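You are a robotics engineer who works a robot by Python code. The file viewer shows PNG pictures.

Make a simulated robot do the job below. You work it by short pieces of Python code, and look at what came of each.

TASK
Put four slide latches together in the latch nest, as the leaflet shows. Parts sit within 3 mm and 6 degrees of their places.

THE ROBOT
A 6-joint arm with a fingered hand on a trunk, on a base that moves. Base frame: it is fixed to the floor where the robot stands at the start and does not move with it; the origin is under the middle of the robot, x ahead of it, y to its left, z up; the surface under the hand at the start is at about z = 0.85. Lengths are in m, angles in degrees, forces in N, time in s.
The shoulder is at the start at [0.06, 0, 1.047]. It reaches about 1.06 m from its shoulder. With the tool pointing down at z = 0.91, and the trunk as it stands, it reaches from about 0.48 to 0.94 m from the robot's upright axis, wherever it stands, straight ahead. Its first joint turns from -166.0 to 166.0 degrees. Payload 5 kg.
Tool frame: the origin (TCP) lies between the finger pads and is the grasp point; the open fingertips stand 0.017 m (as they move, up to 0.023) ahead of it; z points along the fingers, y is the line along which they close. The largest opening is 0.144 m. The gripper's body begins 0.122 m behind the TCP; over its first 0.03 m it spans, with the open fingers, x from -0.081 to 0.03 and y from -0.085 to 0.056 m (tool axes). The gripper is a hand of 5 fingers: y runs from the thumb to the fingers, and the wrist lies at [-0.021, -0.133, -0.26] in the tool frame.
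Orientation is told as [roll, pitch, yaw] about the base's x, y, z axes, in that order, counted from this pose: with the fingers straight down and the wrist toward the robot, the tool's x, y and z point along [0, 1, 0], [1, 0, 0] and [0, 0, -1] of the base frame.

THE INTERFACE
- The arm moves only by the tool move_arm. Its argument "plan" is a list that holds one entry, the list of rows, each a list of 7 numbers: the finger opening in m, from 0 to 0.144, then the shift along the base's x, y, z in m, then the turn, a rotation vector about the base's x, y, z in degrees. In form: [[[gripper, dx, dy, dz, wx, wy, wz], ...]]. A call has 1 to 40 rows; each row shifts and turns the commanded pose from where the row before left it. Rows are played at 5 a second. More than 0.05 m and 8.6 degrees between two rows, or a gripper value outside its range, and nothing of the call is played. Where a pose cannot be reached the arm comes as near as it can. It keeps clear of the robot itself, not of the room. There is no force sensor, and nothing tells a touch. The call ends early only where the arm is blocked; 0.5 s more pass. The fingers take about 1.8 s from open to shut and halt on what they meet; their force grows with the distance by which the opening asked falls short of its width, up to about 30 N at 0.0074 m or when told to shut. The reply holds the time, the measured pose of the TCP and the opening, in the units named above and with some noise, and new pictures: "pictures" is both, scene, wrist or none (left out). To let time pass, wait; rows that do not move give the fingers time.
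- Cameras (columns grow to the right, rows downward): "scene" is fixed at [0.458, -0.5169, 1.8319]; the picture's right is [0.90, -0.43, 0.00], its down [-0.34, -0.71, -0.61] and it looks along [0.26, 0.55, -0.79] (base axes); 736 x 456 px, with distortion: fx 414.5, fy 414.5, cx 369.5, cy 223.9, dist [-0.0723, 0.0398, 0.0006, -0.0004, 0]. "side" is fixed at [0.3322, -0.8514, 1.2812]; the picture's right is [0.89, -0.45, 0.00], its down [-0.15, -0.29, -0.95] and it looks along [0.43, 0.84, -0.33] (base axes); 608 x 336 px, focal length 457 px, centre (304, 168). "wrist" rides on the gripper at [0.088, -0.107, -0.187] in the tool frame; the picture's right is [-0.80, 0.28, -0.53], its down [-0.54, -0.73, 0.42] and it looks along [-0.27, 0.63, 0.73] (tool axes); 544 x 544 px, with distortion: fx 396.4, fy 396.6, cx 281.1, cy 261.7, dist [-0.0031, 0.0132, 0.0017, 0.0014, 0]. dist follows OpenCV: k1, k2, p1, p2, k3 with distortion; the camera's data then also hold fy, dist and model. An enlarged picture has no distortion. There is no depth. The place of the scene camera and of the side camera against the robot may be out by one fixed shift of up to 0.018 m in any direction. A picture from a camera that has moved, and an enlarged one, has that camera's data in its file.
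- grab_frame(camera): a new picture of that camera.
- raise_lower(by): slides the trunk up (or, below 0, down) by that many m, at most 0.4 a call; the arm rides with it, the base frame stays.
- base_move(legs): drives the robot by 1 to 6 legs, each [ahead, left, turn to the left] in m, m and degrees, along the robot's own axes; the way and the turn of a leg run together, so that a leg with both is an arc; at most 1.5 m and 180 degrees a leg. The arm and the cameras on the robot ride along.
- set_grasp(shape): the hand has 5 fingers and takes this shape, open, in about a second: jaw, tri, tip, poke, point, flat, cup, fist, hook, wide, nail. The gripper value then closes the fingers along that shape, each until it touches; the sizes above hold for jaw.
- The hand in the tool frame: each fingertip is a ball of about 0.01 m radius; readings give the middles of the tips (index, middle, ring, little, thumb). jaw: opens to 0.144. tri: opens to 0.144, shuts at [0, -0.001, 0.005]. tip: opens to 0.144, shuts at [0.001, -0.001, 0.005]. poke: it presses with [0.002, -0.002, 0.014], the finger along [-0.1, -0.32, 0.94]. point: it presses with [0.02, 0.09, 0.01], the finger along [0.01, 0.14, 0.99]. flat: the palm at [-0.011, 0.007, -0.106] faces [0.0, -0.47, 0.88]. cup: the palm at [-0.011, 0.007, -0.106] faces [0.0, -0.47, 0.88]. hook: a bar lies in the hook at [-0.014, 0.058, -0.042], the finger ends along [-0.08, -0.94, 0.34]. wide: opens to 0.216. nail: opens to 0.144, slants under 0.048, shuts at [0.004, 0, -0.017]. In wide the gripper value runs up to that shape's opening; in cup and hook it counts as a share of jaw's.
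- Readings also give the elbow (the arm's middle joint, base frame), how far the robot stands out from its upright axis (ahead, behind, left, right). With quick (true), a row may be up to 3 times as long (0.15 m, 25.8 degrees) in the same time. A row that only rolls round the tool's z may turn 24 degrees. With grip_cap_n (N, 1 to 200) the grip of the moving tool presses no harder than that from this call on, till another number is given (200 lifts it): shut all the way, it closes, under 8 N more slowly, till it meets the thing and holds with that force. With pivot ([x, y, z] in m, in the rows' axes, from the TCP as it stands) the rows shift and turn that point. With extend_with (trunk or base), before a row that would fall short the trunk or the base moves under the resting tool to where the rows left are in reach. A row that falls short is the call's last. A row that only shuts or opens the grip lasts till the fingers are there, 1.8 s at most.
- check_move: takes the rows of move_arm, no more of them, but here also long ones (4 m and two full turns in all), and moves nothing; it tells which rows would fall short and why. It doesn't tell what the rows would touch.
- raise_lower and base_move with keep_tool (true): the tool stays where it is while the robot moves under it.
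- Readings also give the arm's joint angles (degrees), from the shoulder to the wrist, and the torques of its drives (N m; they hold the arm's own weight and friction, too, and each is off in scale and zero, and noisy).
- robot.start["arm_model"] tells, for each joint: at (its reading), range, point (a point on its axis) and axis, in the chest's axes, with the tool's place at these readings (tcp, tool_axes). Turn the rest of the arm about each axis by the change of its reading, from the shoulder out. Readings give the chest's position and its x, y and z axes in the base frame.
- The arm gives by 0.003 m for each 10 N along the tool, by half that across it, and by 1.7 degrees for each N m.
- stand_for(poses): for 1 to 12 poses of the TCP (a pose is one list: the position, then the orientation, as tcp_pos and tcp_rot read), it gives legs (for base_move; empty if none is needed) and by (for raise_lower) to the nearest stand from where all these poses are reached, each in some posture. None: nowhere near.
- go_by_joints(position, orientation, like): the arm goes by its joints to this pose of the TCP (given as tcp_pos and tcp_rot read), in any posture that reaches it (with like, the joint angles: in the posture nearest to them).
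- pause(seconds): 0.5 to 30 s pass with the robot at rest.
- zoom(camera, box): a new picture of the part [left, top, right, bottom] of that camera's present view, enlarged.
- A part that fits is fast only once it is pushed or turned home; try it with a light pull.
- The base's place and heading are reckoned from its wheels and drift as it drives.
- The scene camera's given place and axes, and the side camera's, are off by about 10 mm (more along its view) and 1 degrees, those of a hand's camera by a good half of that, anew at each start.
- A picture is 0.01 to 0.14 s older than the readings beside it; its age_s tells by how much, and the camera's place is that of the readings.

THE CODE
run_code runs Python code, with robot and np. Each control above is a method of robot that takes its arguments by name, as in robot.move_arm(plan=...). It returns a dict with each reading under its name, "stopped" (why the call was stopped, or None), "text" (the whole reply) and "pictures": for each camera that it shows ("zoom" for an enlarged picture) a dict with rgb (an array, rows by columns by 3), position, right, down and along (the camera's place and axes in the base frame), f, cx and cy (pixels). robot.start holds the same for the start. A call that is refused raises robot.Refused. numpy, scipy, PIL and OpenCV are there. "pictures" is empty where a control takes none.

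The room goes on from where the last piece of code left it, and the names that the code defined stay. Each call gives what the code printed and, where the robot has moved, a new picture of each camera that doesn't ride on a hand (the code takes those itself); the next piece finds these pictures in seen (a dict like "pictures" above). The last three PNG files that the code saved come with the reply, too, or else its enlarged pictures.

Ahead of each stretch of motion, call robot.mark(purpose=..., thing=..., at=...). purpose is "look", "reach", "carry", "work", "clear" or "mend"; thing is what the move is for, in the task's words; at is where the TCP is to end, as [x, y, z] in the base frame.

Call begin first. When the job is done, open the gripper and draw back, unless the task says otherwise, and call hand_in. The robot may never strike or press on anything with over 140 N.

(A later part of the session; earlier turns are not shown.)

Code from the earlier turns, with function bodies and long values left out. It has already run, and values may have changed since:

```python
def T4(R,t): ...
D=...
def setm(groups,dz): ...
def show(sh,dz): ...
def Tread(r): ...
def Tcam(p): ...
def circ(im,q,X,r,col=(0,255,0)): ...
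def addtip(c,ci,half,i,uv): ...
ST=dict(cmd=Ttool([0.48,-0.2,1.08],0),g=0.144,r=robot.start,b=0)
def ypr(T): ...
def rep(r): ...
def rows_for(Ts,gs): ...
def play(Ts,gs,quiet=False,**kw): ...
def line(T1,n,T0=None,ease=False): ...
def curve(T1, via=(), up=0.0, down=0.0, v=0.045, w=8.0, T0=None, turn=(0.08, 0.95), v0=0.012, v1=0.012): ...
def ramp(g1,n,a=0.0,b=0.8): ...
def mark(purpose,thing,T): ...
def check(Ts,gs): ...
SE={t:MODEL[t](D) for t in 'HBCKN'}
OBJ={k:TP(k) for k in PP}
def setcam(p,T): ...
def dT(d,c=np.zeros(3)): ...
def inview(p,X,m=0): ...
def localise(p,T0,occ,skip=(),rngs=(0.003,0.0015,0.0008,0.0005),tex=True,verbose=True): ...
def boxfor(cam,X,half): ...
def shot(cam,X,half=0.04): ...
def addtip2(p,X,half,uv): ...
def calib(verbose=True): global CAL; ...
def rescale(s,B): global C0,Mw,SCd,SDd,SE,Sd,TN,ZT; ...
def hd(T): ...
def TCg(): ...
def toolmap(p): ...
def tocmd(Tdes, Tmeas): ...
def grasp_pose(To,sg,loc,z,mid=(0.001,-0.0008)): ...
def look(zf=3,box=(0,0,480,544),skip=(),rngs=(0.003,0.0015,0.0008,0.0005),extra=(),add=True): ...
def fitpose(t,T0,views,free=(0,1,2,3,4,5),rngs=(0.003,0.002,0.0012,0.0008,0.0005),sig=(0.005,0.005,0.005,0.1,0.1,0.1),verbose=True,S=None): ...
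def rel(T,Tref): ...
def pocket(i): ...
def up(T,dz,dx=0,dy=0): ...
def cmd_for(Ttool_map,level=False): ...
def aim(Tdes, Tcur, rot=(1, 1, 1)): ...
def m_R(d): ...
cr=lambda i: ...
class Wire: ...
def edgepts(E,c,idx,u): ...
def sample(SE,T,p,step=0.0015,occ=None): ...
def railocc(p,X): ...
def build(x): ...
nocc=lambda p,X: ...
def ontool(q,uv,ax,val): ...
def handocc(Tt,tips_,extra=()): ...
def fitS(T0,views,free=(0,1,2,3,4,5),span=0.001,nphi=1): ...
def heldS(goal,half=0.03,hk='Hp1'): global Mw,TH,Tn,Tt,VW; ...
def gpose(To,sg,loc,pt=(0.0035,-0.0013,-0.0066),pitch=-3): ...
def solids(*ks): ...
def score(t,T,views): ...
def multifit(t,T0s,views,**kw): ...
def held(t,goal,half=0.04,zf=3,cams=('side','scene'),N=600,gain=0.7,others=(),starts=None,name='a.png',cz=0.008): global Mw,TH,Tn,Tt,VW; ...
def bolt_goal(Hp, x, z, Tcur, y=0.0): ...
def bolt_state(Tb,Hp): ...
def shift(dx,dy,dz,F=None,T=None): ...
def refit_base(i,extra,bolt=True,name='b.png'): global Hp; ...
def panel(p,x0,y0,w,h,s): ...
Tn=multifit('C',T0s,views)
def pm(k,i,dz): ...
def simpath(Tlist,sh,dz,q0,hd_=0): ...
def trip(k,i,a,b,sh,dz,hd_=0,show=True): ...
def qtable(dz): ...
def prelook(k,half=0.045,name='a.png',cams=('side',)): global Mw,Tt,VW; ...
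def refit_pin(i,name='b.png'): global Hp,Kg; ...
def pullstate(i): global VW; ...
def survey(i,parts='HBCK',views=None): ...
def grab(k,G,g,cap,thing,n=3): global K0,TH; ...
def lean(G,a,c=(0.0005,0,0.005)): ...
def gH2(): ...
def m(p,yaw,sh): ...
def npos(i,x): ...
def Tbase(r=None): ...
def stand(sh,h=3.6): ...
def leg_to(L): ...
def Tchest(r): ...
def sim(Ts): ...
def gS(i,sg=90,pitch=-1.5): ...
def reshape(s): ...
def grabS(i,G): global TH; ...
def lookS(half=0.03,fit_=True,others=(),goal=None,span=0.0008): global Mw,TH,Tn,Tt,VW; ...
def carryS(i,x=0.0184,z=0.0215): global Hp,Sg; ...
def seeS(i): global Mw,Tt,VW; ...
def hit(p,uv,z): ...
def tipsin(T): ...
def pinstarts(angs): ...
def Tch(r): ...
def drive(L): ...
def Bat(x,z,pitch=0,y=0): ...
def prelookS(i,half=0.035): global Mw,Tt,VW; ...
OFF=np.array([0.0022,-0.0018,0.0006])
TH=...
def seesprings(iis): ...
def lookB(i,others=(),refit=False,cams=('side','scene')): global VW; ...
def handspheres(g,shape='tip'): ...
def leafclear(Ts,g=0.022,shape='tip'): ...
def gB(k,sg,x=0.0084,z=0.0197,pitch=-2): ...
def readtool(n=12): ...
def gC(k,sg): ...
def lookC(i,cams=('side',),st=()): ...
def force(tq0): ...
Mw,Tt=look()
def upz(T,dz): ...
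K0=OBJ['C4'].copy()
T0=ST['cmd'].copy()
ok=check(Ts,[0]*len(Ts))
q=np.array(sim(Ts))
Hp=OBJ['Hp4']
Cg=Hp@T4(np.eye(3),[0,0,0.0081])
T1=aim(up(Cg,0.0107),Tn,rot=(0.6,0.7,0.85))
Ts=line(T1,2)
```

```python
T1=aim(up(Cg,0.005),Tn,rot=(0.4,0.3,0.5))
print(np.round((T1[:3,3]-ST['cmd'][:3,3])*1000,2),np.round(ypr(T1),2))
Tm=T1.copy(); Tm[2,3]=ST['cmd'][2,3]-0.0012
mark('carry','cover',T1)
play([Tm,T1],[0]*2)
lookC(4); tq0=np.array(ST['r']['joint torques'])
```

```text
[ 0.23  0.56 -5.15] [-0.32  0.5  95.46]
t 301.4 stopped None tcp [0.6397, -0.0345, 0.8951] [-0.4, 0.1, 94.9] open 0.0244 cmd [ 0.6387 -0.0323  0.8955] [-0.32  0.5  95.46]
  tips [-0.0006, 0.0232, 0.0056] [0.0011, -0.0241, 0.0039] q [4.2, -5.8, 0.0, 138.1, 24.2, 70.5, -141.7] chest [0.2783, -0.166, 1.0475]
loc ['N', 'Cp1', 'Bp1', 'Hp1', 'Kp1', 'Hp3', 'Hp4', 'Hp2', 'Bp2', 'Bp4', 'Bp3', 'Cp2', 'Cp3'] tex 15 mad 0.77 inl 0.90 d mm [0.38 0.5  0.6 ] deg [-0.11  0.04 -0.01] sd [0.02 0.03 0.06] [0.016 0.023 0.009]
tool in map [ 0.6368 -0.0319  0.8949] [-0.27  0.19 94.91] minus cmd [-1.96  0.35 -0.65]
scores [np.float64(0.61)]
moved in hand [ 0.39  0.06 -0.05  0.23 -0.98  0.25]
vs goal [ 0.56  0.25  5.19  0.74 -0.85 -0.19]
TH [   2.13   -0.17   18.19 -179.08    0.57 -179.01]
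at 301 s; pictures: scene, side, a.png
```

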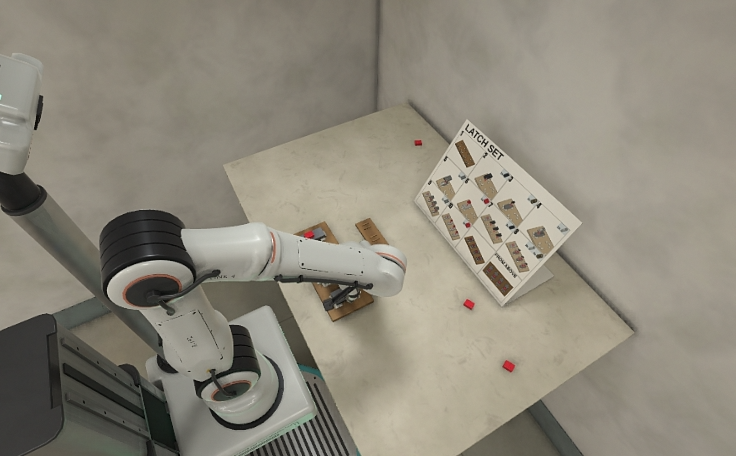

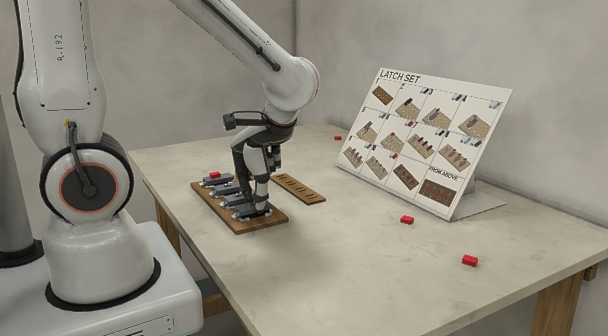

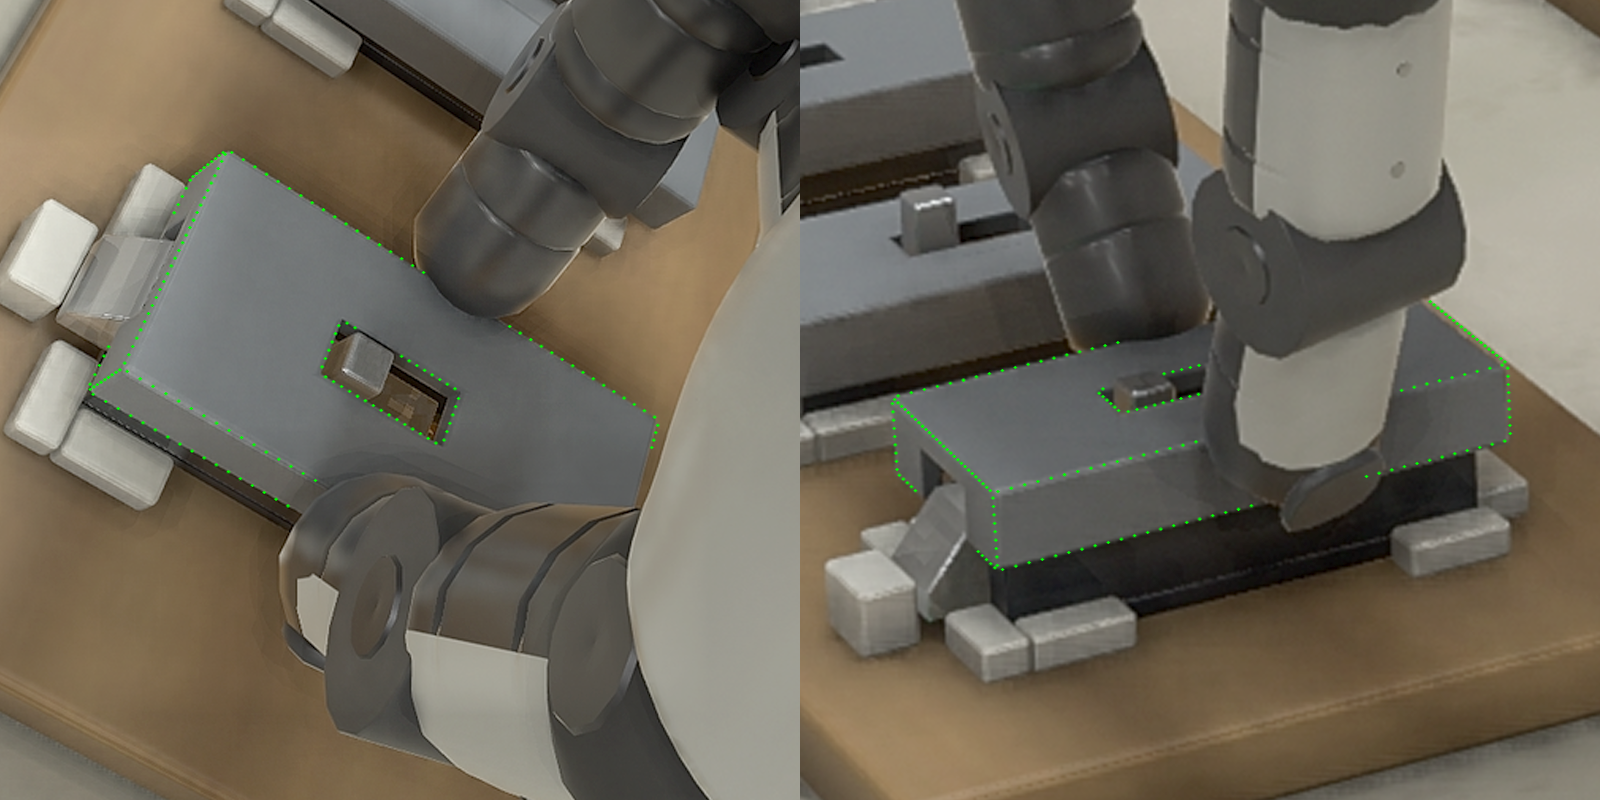

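```python
T1=ST['cmd'].copy(); T1[:3,3]+=np.array([-0.0004,-0.0001,-0.0006])
T2=upz(T1,-0.0022)
mark('carry','cover',T2)
play([T1,T2],[0,0])
lookC(4); force(tq0)
```

```text
t 302.1 stopped None tcp [0.6382, -0.034, 0.8919] [-0.4, 0.2, 94.9] open 0.0243 cmd [ 0.6383 -0.0324  0.8927] [-0.32  0.5  95.46]
  tips [-0.0006, 0.0232, 0.0056] [0.0011, -0.0241, 0.0039] q [4.1, -5.6, 0.0, 138.4, 24.6, 70.0, -141.8] chest [0.2784, -0.1661, 1.0475]
loc ['N', 'Cp1', 'Bp1', 'Hp1', 'Kp1', 'Hp3', 'Hp4', 'Hp2', 'Bp2', 'Bp4', 'Bp3', 'Cp2', 'Cp3'] tex 18 mad 0.82 inl 0.90 d mm [0.37 0.96 0.25] deg [ 0.04  0.01 -0.08] sd [0.02 0.04 0.06] [0.017 0.023 0.009]
tool in map [ 0.6363 -0.0318  0.8922] [-0.33  0.26 94.9 ] minus cmd [-2.04  0.59 -0.51]
scores [np.float64(0.63)]
moved in hand [-0.01 -0.15 -0.12 -0.26  0.03 -0.11]
vs goal [ 0.11  0.26  2.41  0.41 -0.88 -0.3 ]
TH [   2.14   -0.32   18.32 -179.33    0.54 -178.9 ]
dtq [-1.02 -0.62  0.37  0.    0.22  0.09] force on hand [ 1.4 -1.3 -1.6] z only -0.5
at 302 s; pictures: scene, side, a.png
```

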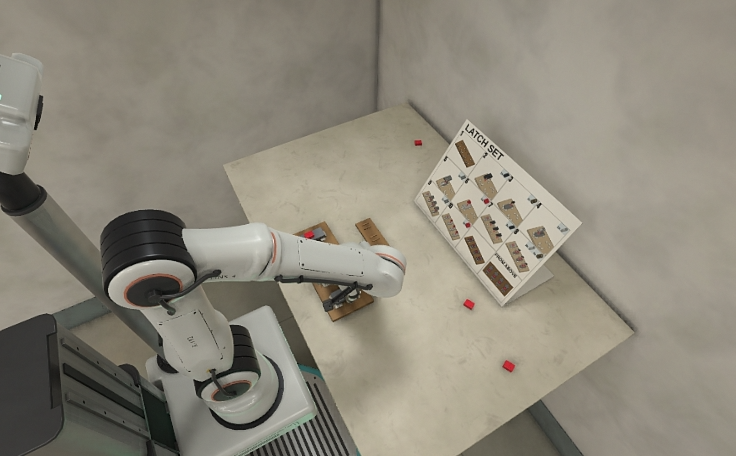

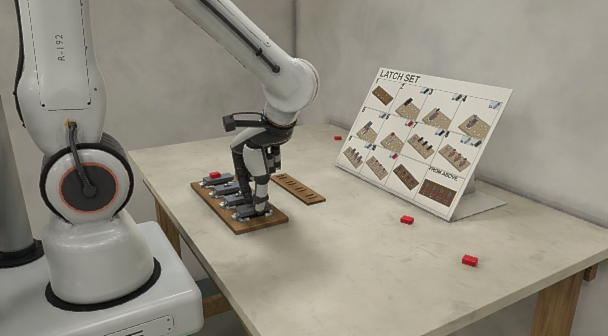

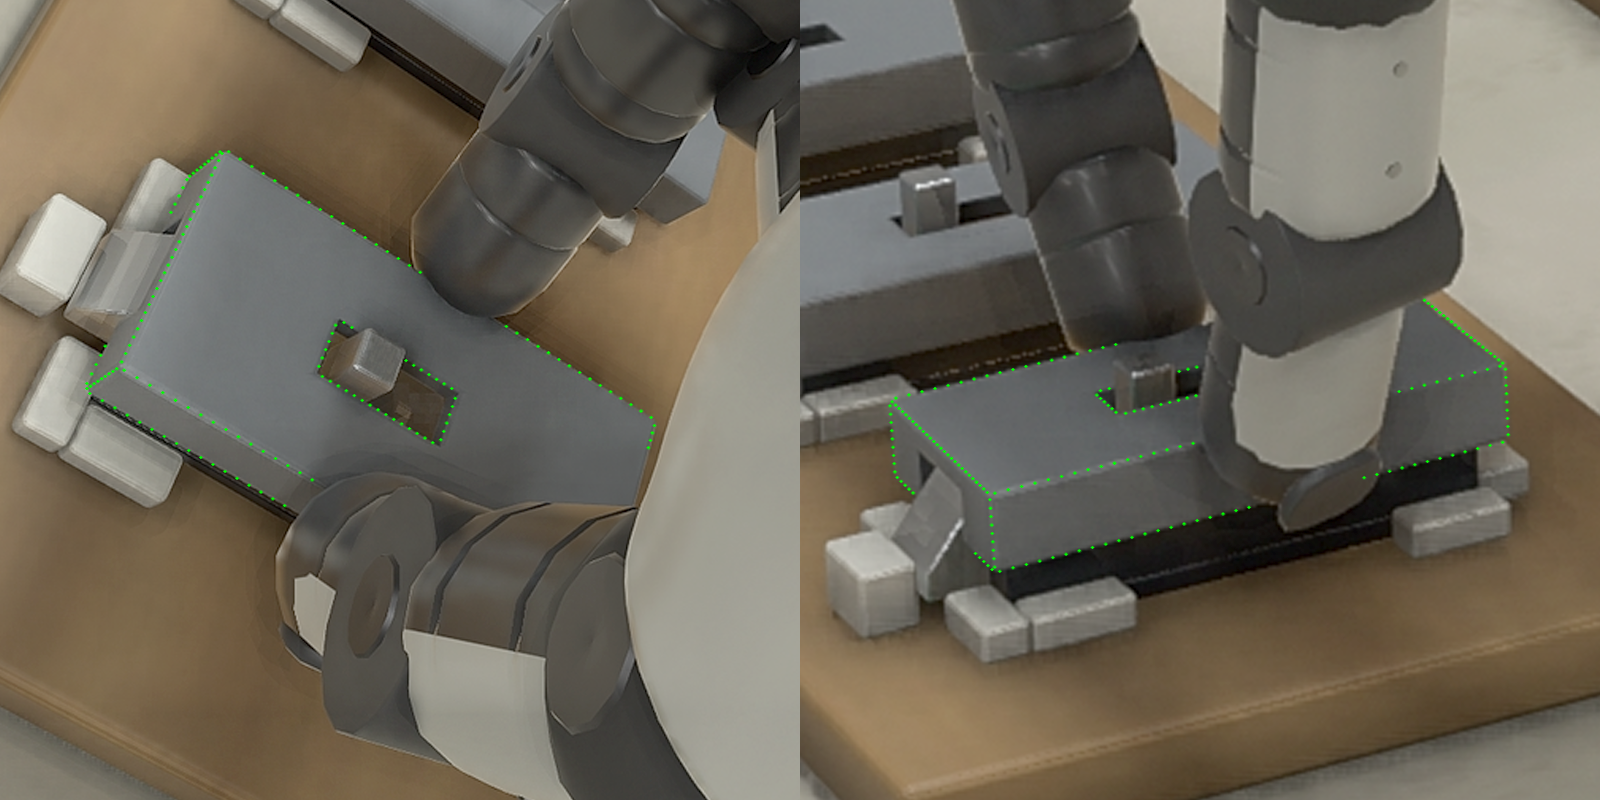

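```python
tq0=np.array(ST['r']['joint torques'])
T0=ST['cmd'].copy()
Ts=[upz(T0,-d) for d in (0.0025,0.005,0.0075,0.0102)]
mark('work','cover',Ts[-1])
play(Ts,[0]*4)
lookC(4); force(tq0)
```

```text
t 303.4 stopped None tcp [0.6393, -0.0346, 0.8867] [-0.2, 0.6, 95.2] open 0.0247 cmd [ 0.6383 -0.0324  0.8825] [-0.32  0.5  95.46]
  tips [-0.0002, 0.0224, 0.0059] [0.0014, -0.0247, 0.0037] q [3.7, -4.9, 0.0, 138.3, 24.7, 69.2, -141.8] chest [0.278, -0.1663, 1.0477]
loc ['N', 'Cp1', 'Bp1', 'Hp1', 'Kp1', 'Hp3', 'Hp2', 'Bp2', 'Bp4', 'Bp3', 'Cp2', 'Cp3'] tex 21 mad 0.85 inl 0.88 d mm [-0.84  0.68 -0.3 ] deg [-0.1   0.04 -0.05] sd [0.02 0.05 0.07] [0.018 0.024 0.01 ]
tool in map [ 0.6364 -0.0319  0.8876] [-0.21  0.67 95.25] minus cmd [-1.93  0.52  5.02]
scores [np.float64(0.62)]
moved in hand [-0.08 -0.09  2.39  0.47  0.73  0.01]
vs goal [ 0.07 -0.05  0.13  0.47 -0.04  0.06]
TH [   2.24   -0.43   15.93 -178.87   -0.19 -178.92]
dtq [ 0.53  3.93  3.93 -1.04 -1.48 -0.29] force on hand [-0.   0.8 13.1] z only 13.2
at 303 s; pictures: scene, side, a.png
```

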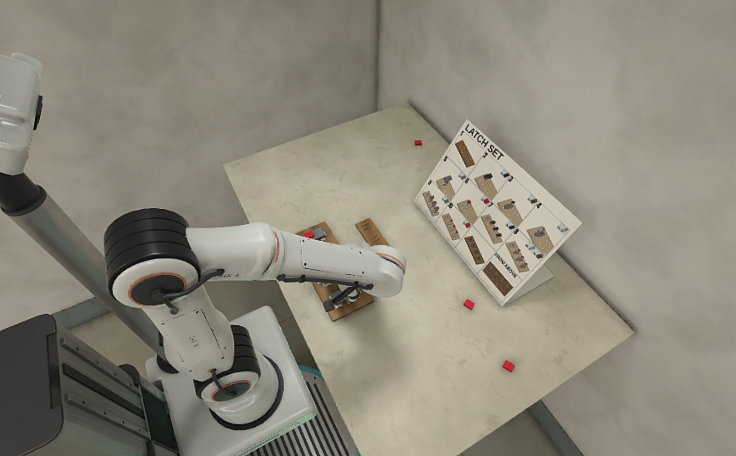

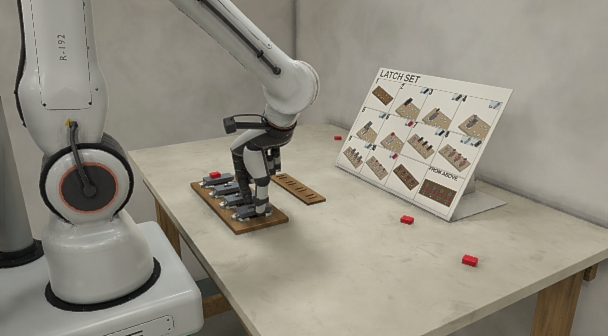

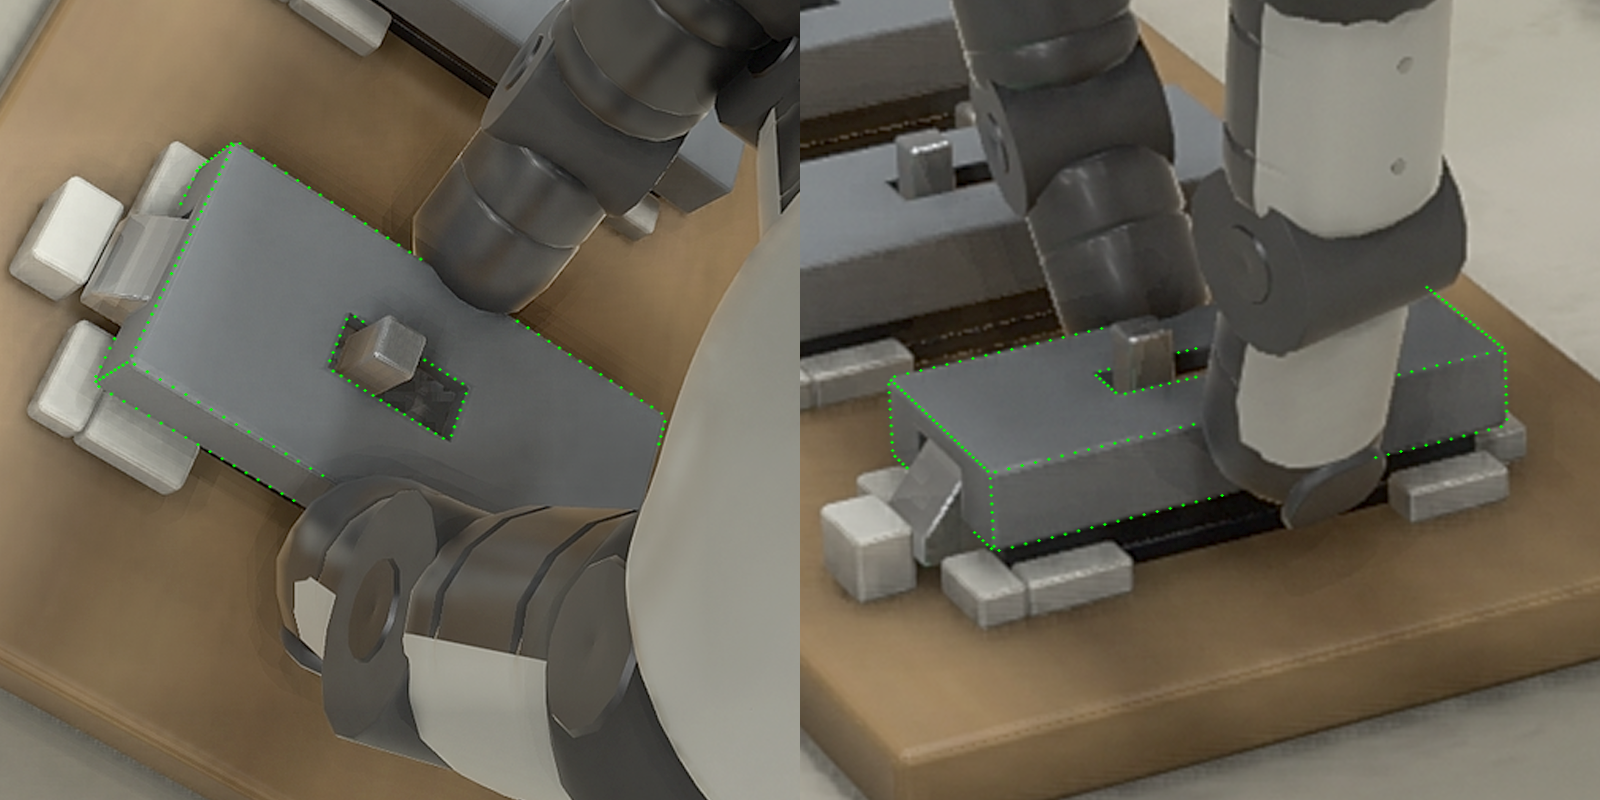

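```python
OBJ['Cp4']=up(Cg,0.00017)
Tc=ST['cmd'].copy()
Tr=upz(Tc,0.0052)
mark('clear','cover',Tr)
play([Tr,Tr],[0,0.042])
T3=upz(Tr,0.045); T3[:2,3]+=[0.006,-0.007]
T4_=upz(Tr,0.058); T4_[:2,3]+=[0.022,-0.026]
Ts=[upz(Tr,0.009),upz(Tr,0.025),T3,T4_]
mark('clear','cover',T4_)
play(Ts,[0.042,0.042,0.05,0.06])
reshape('nail')
print(np.round(ST['cmd'][:3,3],4),ST['g'])
print(np.round(np.array(handspheres(0.03,'nail'),dtype=object),3) if False else handspheres(0.03,'nail'))
```

```text
t 305.1 stopped None tcp [0.6388, -0.0348, 0.8864] [-0.3, 0.4, 95.2] open 0.0431 cmd [ 0.6383 -0.0324  0.8877] [-0.32  0.5  95.46]
  tips [0.0007, 0.0322, 0.0062] [0.0002, -0.0334, 0.0039] q [3.9, -5.0, 0.0, 138.5, 24.8, 69.3, -142.1] chest [0.2784, -0.166, 1.0475]
t 306.4 stopped None tcp [0.6612, -0.0604, 0.9454] [-0.3, 0.1, 95.1] open 0.0581 cmd [ 0.6603 -0.0584  0.9457] [-0.32  0.5  95.46]
  tips [0.0007, 0.0403, 0.0057] [-0.0004, -0.0412, 0.004] q [8.3, -7.4, 0.0, 131.3, 16.3, 81.1, -142.0] chest [0.2785, -0.1661, 1.0475]
nail None 0.1385
[ 0.6603 -0.0584  0.9457] 0.144
(array([[ 0.003 ,  0.026 , -0.016 ],
       [ 0.0032,  0.029 , -0.0173],
       [ 0.0033,  0.032 , -0.0187],
       [ 0.0035,  0.035 , -0.02  ],
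       [ 0.0037,  0.038 , -0.0213],
       [ 0.0038,  0.041 , -0.0227],
       [ 0.004 ,  0.044 , -0.024 ],
       [ 0.004 ,  0.044 , -0.024 ],
       [ 0.0043,  0.0468, -0.027 ],
       [ 0.0047,  0.0497, -0.03  ],
       [ 0.005 ,  0.0525, -0.033 ],
       [ 0.0053,  0.0553, -0.036 ],
       [ 0.0057,  0.0582, -0.039 ],
       [ 0.006 ,  0.061 , -0.042 ],
       [ 0.006 ,  0.061 , -0.042 ],
       [ 0.007 ,  0.0567, -0.0525],
       [ 0.008 ,  0.0523, -0.063 ],
       [ 0.009 ,  0.048 , -0.0735],
       [ 0.01  ,  0.0437, -0.084 ],
       [ 0.011 ,  0.0393, -0.0945],
       [ 0.012 ,  0.035 , -0.105 ],
       [ 0.003 , -0.026 , -0.018 ],
       [ 0.0035, -0.03  , -0.0195],
       [ 0.004 , -0.034 , -0.021 ],
       [ 0.0045, -0.038 , -0.0225],
       [ 0.005 , -0.042 , -0.024 ],
       [ 0.0055, -0.046 , -0.0255],
       [ 0.006 , -0.05  , -0.027 ],
       [ 0.006 , -0.05  , -0.027 ],
       [ 0.0063, -0.0508, -0.0342],
       [ 0.0067, -0.0517, -0.0413],
       [ 0.007 , -0.0525, -0.0485],
       [ 0.0073, -0.0533, -0.0557],
       [ 0.0077, -0.0542, -0.0628],
       [ 0.008 , -0.055 , -0.07  ],
       [ 0.008 , -0.055 , -0.07  ],
       [ 0.0083, -0.0542, -0.0783],
       [ 0.0087, -0.0533, -0.0867],
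       [ 0.009 , -0.0525, -0.095 ],
       [ 0.0093, -0.0517, -0.1033],
       [ 0.0097, -0.0508, -0.1117],
       [ 0.01  , -0.05  , -0.12  ],
       [ 0.002 , -0.052 , -0.12  ],
       [ 0.    , -0.0533, -0.1267],
       [-0.002 , -0.0547, -0.1333],
       [-0.004 , -0.056 , -0.14  ],
       [-0.006 , -0.0573, -0.1467],
       [-0.008 , -0.0587, -0.1533],
       [-0.01  , -0.06  , -0.16  ],
       [-0.013 ,  0.004 , -0.05  ],
       [-0.013 ,  0.0093, -0.0483],
       [-0.013 ,  0.0147, -0.0467],
       [-0.013 ,  0.02  , -0.045 ],
       [-0.013 ,  0.0253, -0.0433],
       [-0.013 ,  0.0307, -0.0417],
       [-0.013 ,  0.036 , -0.04  ],
       [-0.013 ,  0.036 , -0.04  ],
       [-0.0218,  0.035 , -0.0425],
       [-0.0307,  0.034 , -0.045 ],
       [-0.0395,  0.033 , -0.0475],
       [-0.0483,  0.032 , -0.05  ],
       [-0.0572,  0.031 , -0.0525],
       [-0.066 ,  0.03  , -0.055 ],
       [-0.013 ,  0.036 , -0.04  ],
       [-0.013 ,  0.0358, -0.05  ],
       [-0.013 ,  0.0357, -0.06  ],
       [-0.013 ,  0.0355, -0.07  ],
       [-0.013 ,  0.0353, -0.08  ],
       [-0.013 ,  0.0352, -0.09  ],
       [-0.013 ,  0.035 , -0.1   ],
       [ 0.012 ,  0.035 , -0.105 ],
       [-0.001 ,  0.035 , -0.1058],
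       [-0.014 ,  0.035 , -0.1067],
       [-0.027 ,  0.035 , -0.1075],
       [-0.04  ,  0.035 , -0.1083],
       [-0.053 ,  0.035 , -0.1092],
       [-0.066 ,  0.035 , -0.11  ],
       [-0.03  ,  0.02  , -0.1   ],
       [-0.0285, -0.0055, -0.1267],
       [-0.027 , -0.031 , -0.1533],
       [-0.0255, -0.0565, -0.18  ],
       [-0.024 , -0.082 , -0.2067],
       [-0.0225, -0.1075, -0.2333],
       [-0.021 , -0.133 , -0.26  ],
       [ 0.088 , -0.107 , -0.187 ],
       [ 0.0733, -0.1075, -0.1942],
       [ 0.0587, -0.108 , -0.2013],
       [ 0.044 , -0.1085, -0.2085],
       [ 0.0293, -0.109 , -0.2157],
       [ 0.0147, -0.1095, -0.2228],
       [ 0.    , -0.11  , -0.23  ],
       [-0.021 , -0.133 , -0.26  ],
       [-0.021 , -0.1392, -0.2683],
       [-0.021 , -0.1453, -0.2767],
       [-0.021 , -0.1515, -0.285 ],
       [-0.021 , -0.1577, -0.2933],
       [-0.021 , -0.1638, -0.3017],
       [-0.021 , -0.17  , -0.31  ]]), array([0.0105, 0.0105, 0.0105, 0.0105, 0.0105, 0.0105, 0.0105, 0.012 , 0.012 , 0.012 , 0.012 , 0.012 , 0.012 , 0.012 , 0.014 , 0.014 , 0.014 , 0.014 , 0.014 ,
       0.014 , 0.014 , 0.012 , 0.012 , 0.012 , 0.012 , 0.012 , 0.012 , 0.012 , 0.0145, 0.0145, 0.0145, 0.0145, 0.0145, 0.0145, 0.0145, 0.016 , 0.016 , 0.016 ,
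       0.016 , 0.016 , 0.016 , 0.016 , 0.03  , 0.03  , 0.03  , 0.03  , 0.03  , 0.03  , 0.03  , 0.0135, 0.0135, 0.0135, 0.0135, 0.0135, 0.0135, 0.0135, 0.015 ,
       0.015 , 0.015 , 0.015 , 0.015 , 0.015 , 0.015 , 0.015 , 0.015 , 0.015 , 0.015 , 0.015 , 0.015 , 0.015 , 0.02  , 0.02  , 0.02  , 0.02  , 0.02  , 0.02  ,
       0.02  , 0.05  , 0.05  , 0.05  , 0.05  , 0.05  , 0.05  , 0.05  , 0.028 , 0.028 , 0.028 , 0.028 , 0.028 , 0.028 , 0.028 , 0.062 , 0.062 , 0.062 , 0.062 ,
       0.062 , 0.062 , 0.062 ]))
at 307 s; pictures: scene, side
```

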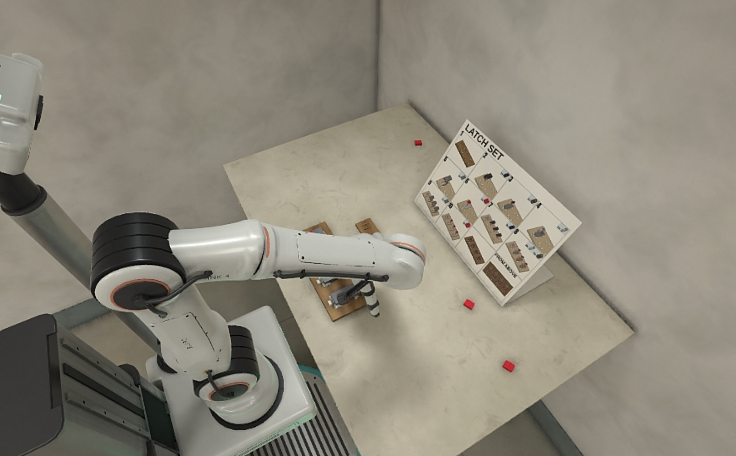

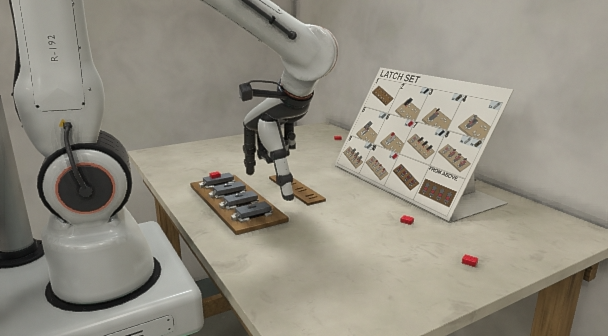

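```python
PT=(0.0037,-0.0015,-0.0062)
G=gpose(OBJ['K2'],90,(0,0,0),pt=PT,pitch=0)
print(np.round(G[:3,3],4),np.round(ypr(G),1), OFF)
Tend=cmd_for(upz(G,0.020))
print(np.round(Tend[:3,3],4),np.round(ypr(Tend),1))
Ts=curve(Tend,via=[(0.80,-0.24,0.94)],up=0.0,down=0.02,v=0.04)
gs=[0.03]*len(Ts)
print(len(Ts),check(Ts,gs),leafclear(Ts,0.1,'nail'))
for T in Ts: print(np.round(T[:3,3],3), np.round(ypr(T),1))
q=sim(Ts); print(np.round(np.array(q)[::3],0), np.round(q[-1]))
```

```text
[ 0.916  -0.3692  0.8452] [ 0.   0.  28.4] [ 0.0022 -0.0018  0.0006]
[ 0.9182 -0.371   0.8658] [ 0.   0.  28.4]
13 True [263. 247. 226. 205. 185. 165. 146. 122.  94.  73.  74.  84.  88.]
[ 0.671 -0.073  0.945] [-0.3  0.5 95.5]
[ 0.69  -0.097  0.945] [-0.3  0.5 93.5]
[ 0.713 -0.126  0.943] [-0.3  0.4 87.7]
[ 0.736 -0.156  0.941] [-0.2  0.4 81. ]
[ 0.759 -0.186  0.939] [-0.2  0.3 73.6]
[ 0.782 -0.214  0.935] [-0.2  0.3 66. ]
[ 0.805 -0.242  0.93 ] [-0.1  0.2 58.5]
[ 0.828 -0.269  0.923] [-0.1  0.2 51. ]
[ 0.852 -0.297  0.916] [-0.1  0.1 43.5]
[ 0.876 -0.324  0.904] [-0.   0.1 36.7]
[ 0.898 -0.348  0.89 ] [-0.   0.  31.2]
[ 0.913 -0.365  0.878] [ 0.   0.  28.4]
[ 0.918 -0.371  0.866] [ 0.   0.  28.4]
[[   9.   -5.  129.   15.   82. -144.    0.]
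 [  21.    3.  121.   17.   80. -141.    0.]
 [  29.   10.  114.   24.   71. -128.    0.]
 [  34.   20.  106.   31.   58. -112.    0.]
 [  35.   28.   98.   35.   51. -107.    0.]] [  35.   28.   98.   35.   51. -107.    0.]
at 307 s; pictures: scene, side
```

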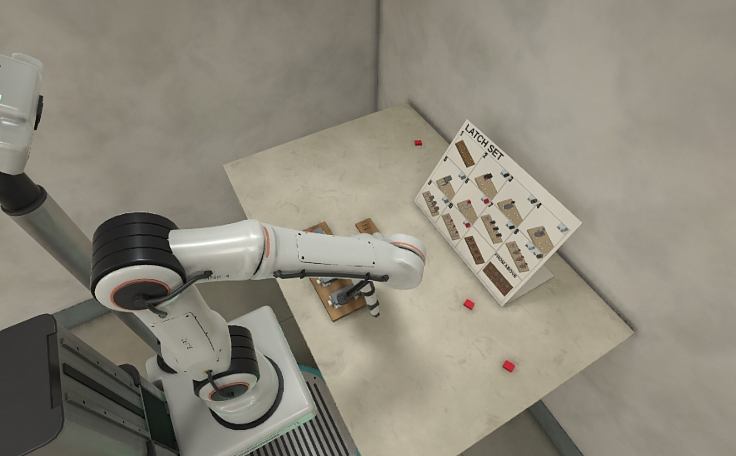

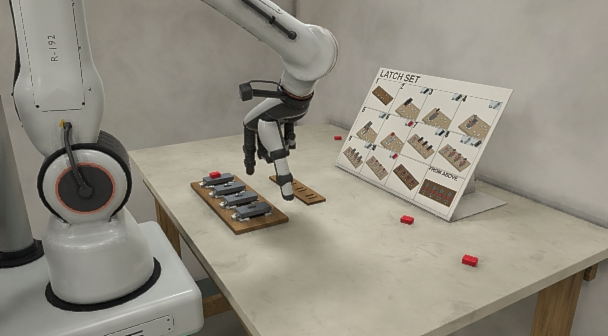

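```python
mark('reach','knob',Ts[-1])
play(Ts,gs,grip_cap_n=20)
prelook('K2',half=0.035)
```

```text
t 311.0 stopped None tcp [0.9188, -0.3709, 0.8656] [0.0, 0.3, 28.0] open 0.0294 cmd [ 0.9182 -0.371   0.8658] [ 0.   0.  28.4]
  tips [0.0032, 0.0252, -0.0163] [0.0021, -0.0263, -0.0179] q [35.2, 28.1, 0.0, 98.4, 34.8, 51.0, -105.9] chest [0.2794, -0.1667, 1.046]
loc ['K1'] tex 48 mad 0.74 inl 0.92 d mm [ 1.14  0.24 -0.07] deg [0.06 0.05 0.05] sd [0.09 0.05 0.15] [0.051 0.034 0.03 ]
tool in map [ 0.9159 -0.3698  0.8659] [ 0.02  0.21 27.92] minus cmd [-2.33  1.17  0.07]
K2 moved [ 0.13 -0.12  0.    0.    0.    0.64] score 0.67
at 311 s; pictures: scene, side, a.png
```

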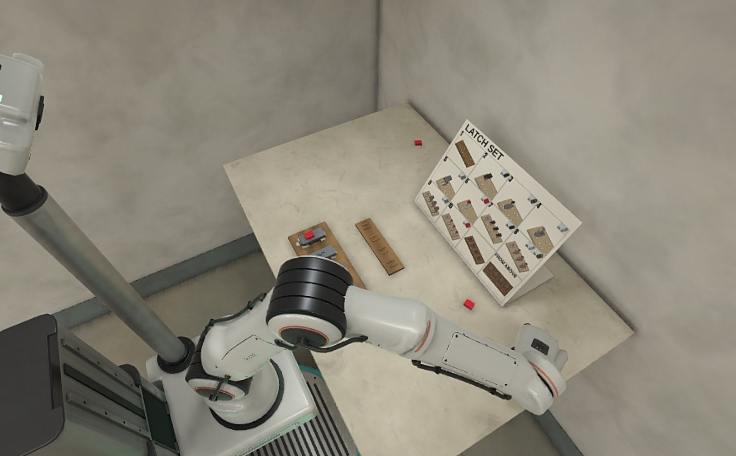

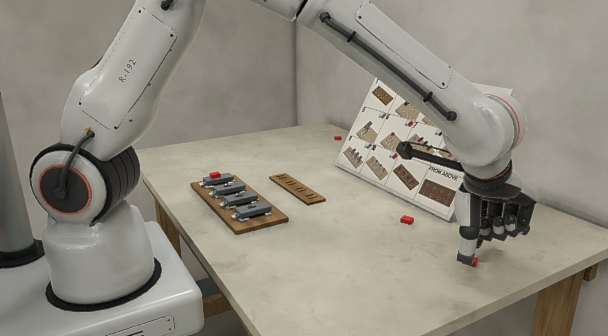

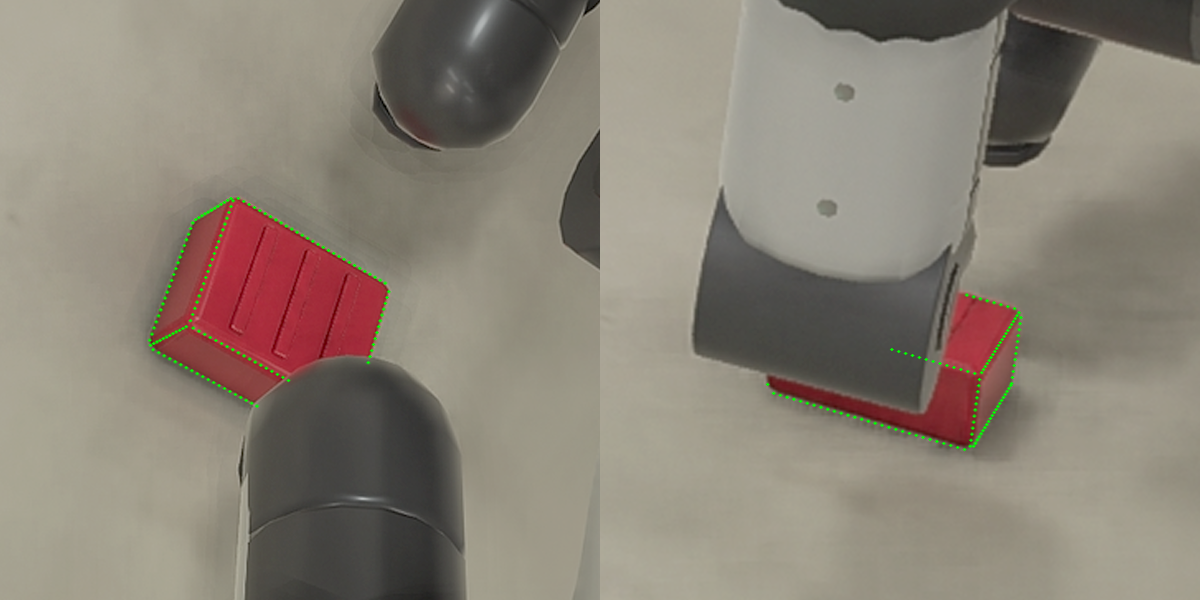

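```python
G=gpose(OBJ['K2'],90,(0,0,0),pt=PT,pitch=0); K0=OBJ['K2'].copy()
grab('K2',G,0.03,6,'knob')
held('K',K0,half=0.035,cams=('side',))
print(np.round(TH[:3,3]*1000,1))
```

```text
t 313.3 stopped None tcp [0.9185, -0.3725, 0.8441] [0.0, 0.2, 29.0] open 0.0135 cmd [ 0.9183 -0.3705  0.8452] [ 0.    0.   29.53]
  tips [0.004, 0.0154, -0.0147] [0.0032, -0.0208, -0.0183] q [35.2, 30.4, 0.0, 98.3, 36.5, 50.1, -108.6] chest [0.2795, -0.1668, 1.046]
loc ['K1'] tex 34 mad 0.72 inl 0.86 d mm [ 0.85  0.38 -0.22] deg [-0.06  0.13 -0.12] sd [0.13 0.08 0.2 ] [0.07  0.036 0.037]
tool in map [ 0.9158 -0.3695  0.8443] [ 0.03  0.44 28.86] minus cmd [-2.49  0.95 -0.82]
scores [np.float64(0.49)]
moved in hand [-1.65 -0.75  2.34  1.39  3.48  2.59]
vs goal [-1.54 -0.92  1.46  0.95  3.54  2.37]
[ 5.3 -2.3 -8.5]
at 313 s; pictures: scene, side, a.png
```

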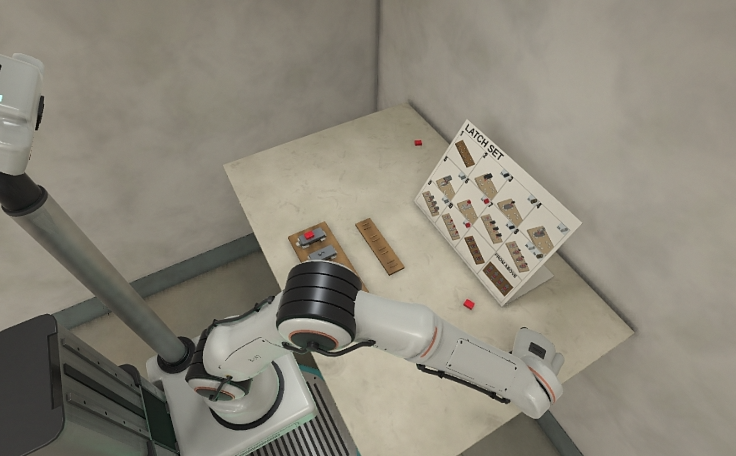

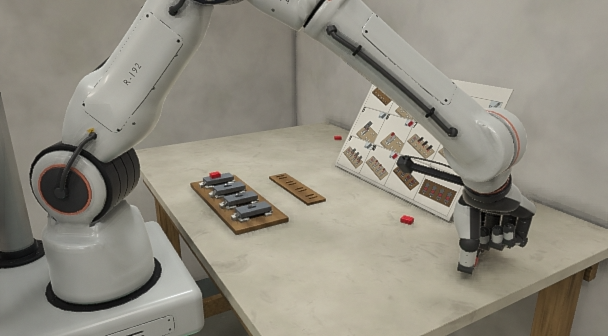

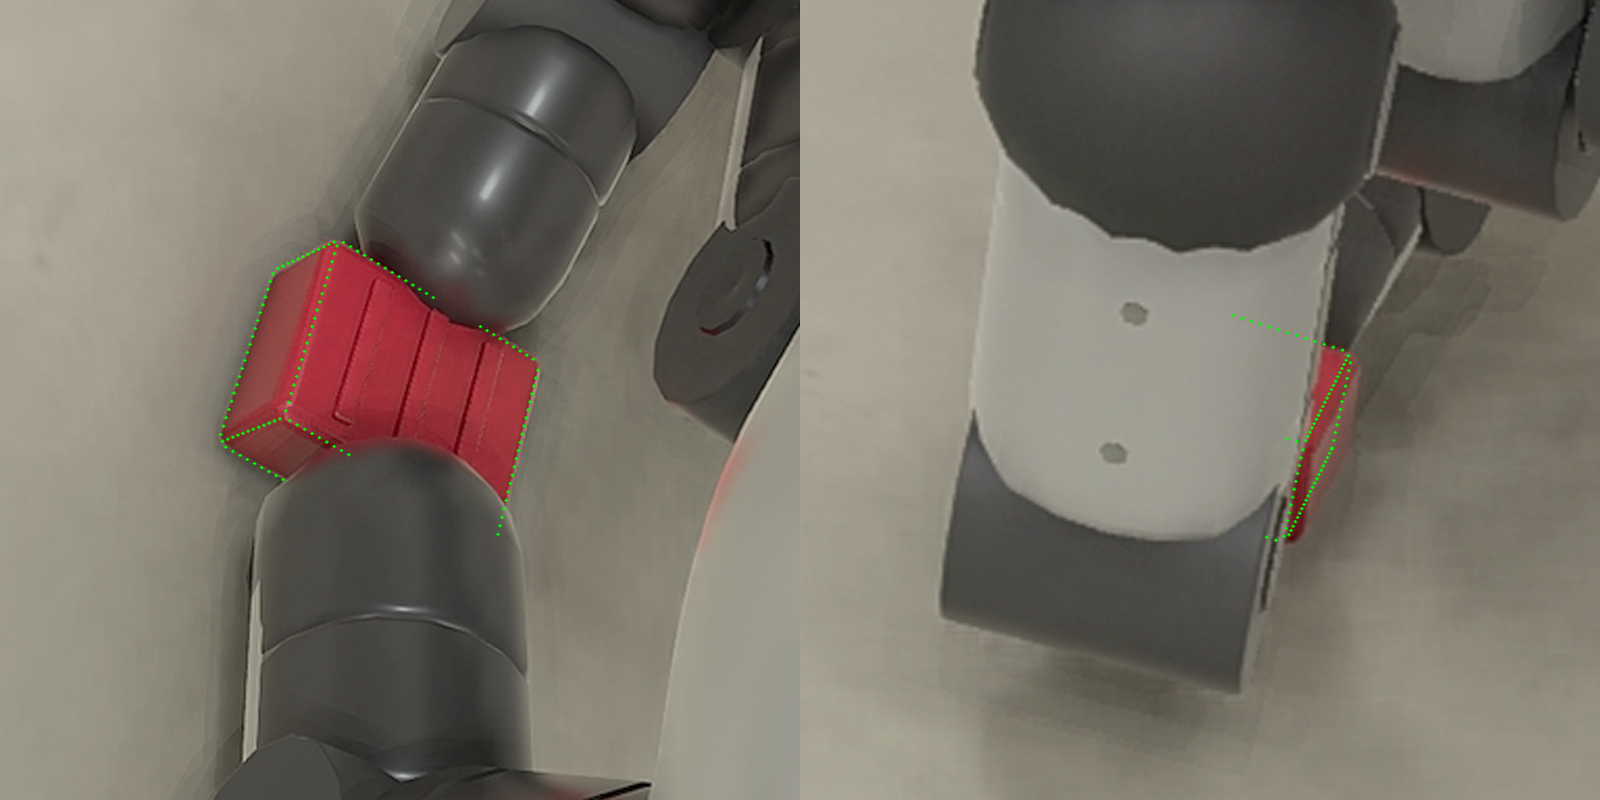

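```python
T0=ST['cmd'].copy()
Ts=[upz(T0,0.007),upz(T0,0.015)]
mark('carry','knob',Ts[-1])
play(Ts,[0,0])
TH=np.linalg.inv(Tt)@K0
held('K',K0,half=0.035,cams=('side',))
print(np.round(TH[:3,3]*1000,1)); print(np.round(TH[:3,:3],3))
```

```text
t 314.2 stopped None tcp [0.9187, -0.3715, 0.8597] [-0.1, 0.2, 29.0] open 0.013 cmd [ 0.9183 -0.3705  0.8602] [ 0.    0.   29.53]
  tips [0.004, 0.0154, -0.0147] [0.0032, -0.0208, -0.0183] q [35.2, 29.0, 0.0, 98.0, 34.9, 51.4, -107.2] chest [0.2795, -0.1668, 1.046]
loc ['K1'] tex 40 mad 0.77 inl 0.89 d mm [ 0.88 -0.63  0.58] deg [-0.07 -0.05 -0.18] sd [0.1  0.06 0.17] [0.059 0.036 0.031]
tool in map [ 0.9161 -0.3692  0.8592] [ 0.03  0.32 28.9 ] minus cmd [-2.27  1.21 -0.99]
scores [np.float64(0.53)]
moved in hand [-0.39 -0.38  0.18 -3.39 -1.87  0.36]
vs goal [-0.51 -0.08 15.01 -3.27 -1.87  0.4 ]
[ 4.2 -1.7 -7.3]
[[-0.999  0.008  0.034]
 [ 0.009  0.999  0.051]
 [-0.033  0.051 -0.998]]
at 314 s; pictures: scene, side, a.png
```

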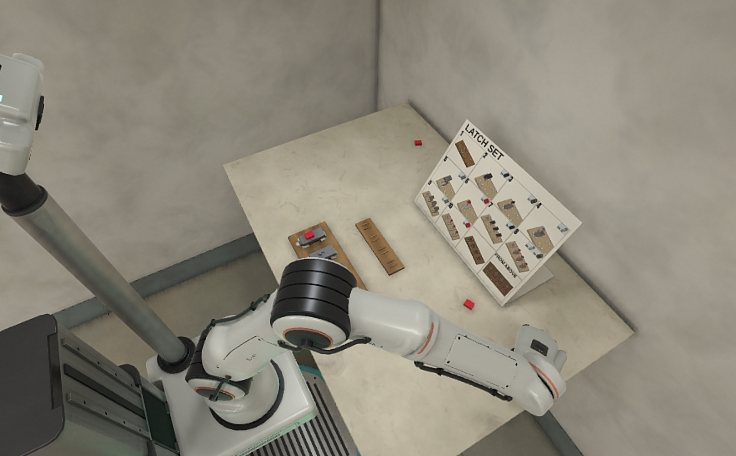

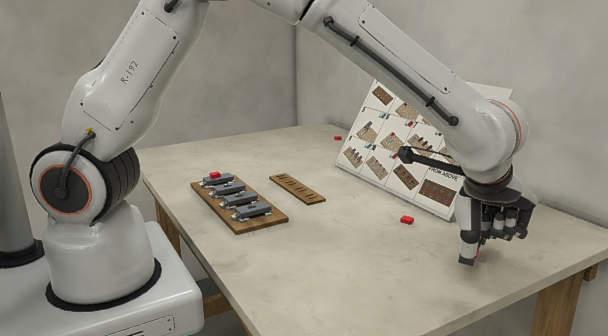

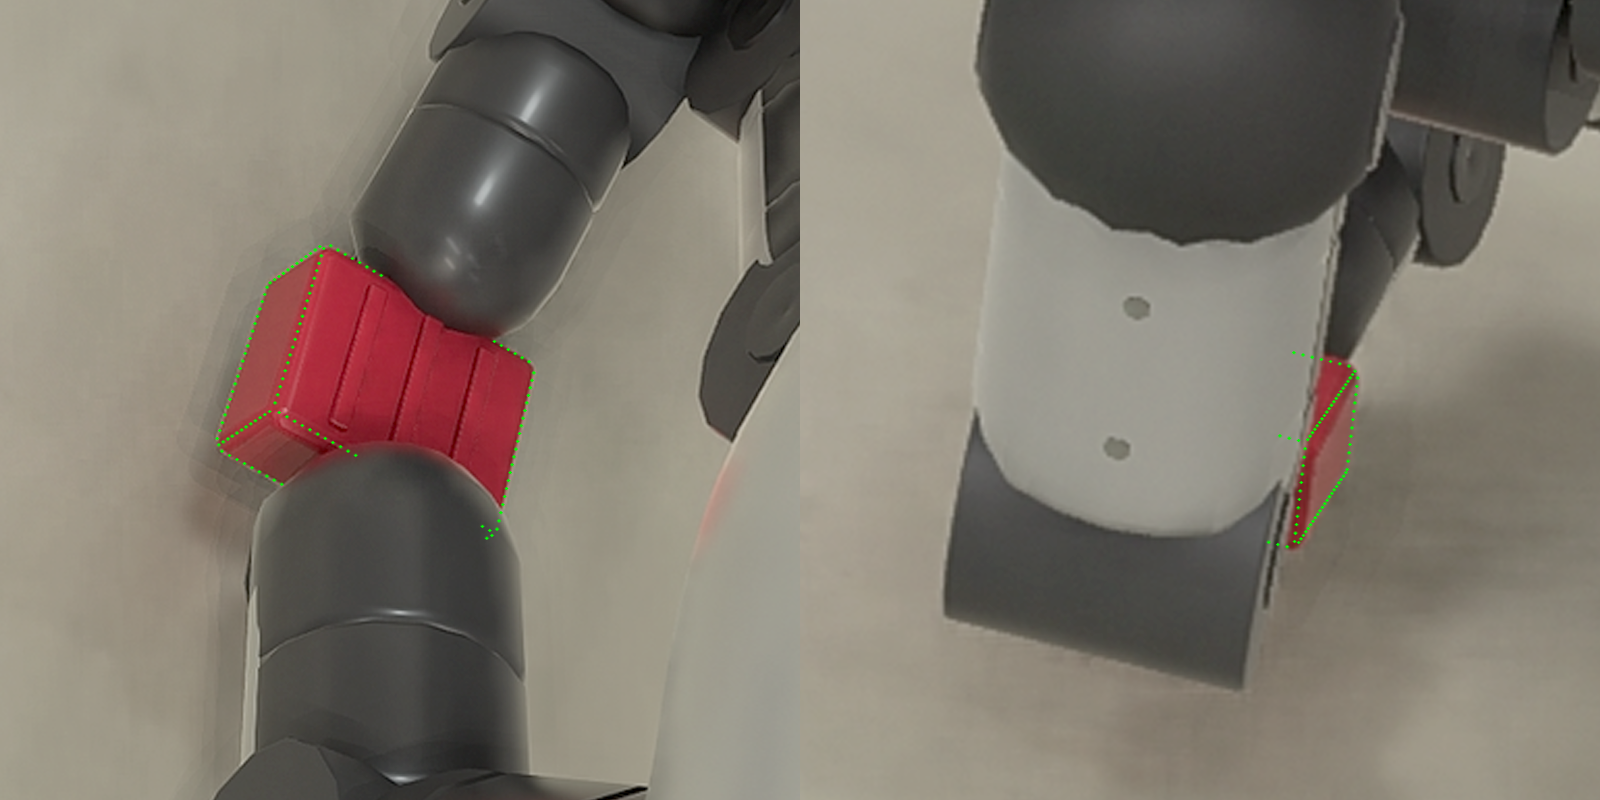

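```python
OBJ.pop('K2',None)
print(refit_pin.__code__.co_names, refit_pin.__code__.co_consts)
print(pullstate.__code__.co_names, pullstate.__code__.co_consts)
def pintop(i): return OBJ['Bp%d'%i]@T4(np.eye(3),[D['Bpx'],0,D['Bph']])
Kg=pintop(2)
print(np.round(Kg[:3,3],4),hd(Kg), rel(Kg,OBJ['Hp2']))
T1=aim(up(Kg,0.026),Tn,rot=(0.7,0.5,1))
print(np.round(T1[:3,3],4),np.round(ypr(T1),2))
Ts=curve(T1,via=[(0.82,-0.24,0.925),(0.67,0.02,0.94)],up=0.012,down=0.012,v=0.038)
print(len(Ts),check(Ts,[0]*len(Ts)),leafclear(Ts,0.02,'nail'))
for T in Ts: print(np.round(T[:3,3],3), np.round(ypr(T),1))
q=np.array(sim(Ts)); print(np.round(q[::3],0), np.round(q[-1]))
```

```text
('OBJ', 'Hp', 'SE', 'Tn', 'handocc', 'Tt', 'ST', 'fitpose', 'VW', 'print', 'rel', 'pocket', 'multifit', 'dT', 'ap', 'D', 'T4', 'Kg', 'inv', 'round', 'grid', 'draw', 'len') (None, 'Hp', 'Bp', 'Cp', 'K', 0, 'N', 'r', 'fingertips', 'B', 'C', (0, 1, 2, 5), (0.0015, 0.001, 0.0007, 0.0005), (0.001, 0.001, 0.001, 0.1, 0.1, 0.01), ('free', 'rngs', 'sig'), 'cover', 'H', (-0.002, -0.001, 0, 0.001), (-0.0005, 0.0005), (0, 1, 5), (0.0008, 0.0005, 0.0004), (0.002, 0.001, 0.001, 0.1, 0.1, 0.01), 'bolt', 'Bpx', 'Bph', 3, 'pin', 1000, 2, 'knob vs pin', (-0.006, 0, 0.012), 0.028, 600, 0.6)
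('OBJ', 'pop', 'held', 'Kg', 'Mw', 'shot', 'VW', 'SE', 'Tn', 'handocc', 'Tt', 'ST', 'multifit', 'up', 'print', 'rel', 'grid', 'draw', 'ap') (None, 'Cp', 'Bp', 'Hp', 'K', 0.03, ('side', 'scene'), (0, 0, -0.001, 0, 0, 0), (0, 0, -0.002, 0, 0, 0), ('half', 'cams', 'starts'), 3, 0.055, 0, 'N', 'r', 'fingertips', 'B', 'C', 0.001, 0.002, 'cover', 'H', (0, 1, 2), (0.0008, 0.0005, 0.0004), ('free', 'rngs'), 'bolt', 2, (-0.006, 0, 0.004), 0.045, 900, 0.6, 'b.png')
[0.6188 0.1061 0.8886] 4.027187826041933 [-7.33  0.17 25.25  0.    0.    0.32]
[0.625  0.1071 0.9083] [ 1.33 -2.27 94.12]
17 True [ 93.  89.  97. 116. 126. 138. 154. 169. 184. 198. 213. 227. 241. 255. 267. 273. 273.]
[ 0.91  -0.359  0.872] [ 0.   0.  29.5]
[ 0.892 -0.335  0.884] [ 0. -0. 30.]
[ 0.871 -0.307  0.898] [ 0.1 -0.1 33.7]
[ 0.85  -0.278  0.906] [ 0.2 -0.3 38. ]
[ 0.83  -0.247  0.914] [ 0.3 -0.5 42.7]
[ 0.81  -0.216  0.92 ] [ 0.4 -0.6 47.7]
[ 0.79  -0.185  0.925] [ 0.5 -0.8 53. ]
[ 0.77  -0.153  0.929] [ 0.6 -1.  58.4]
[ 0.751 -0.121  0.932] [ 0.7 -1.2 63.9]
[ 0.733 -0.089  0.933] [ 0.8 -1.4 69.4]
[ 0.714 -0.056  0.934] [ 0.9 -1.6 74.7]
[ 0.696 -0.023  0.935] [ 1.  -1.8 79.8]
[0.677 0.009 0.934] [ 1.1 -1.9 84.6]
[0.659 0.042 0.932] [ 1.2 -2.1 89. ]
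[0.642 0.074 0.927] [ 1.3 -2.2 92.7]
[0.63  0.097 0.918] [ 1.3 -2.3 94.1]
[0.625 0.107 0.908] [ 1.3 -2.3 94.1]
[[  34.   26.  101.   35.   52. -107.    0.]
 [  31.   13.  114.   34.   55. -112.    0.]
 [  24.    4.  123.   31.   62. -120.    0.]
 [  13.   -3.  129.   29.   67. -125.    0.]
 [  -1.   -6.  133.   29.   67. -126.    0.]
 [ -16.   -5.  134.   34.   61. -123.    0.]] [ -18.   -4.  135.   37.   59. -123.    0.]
at 314 s; pictures: scene, side
```

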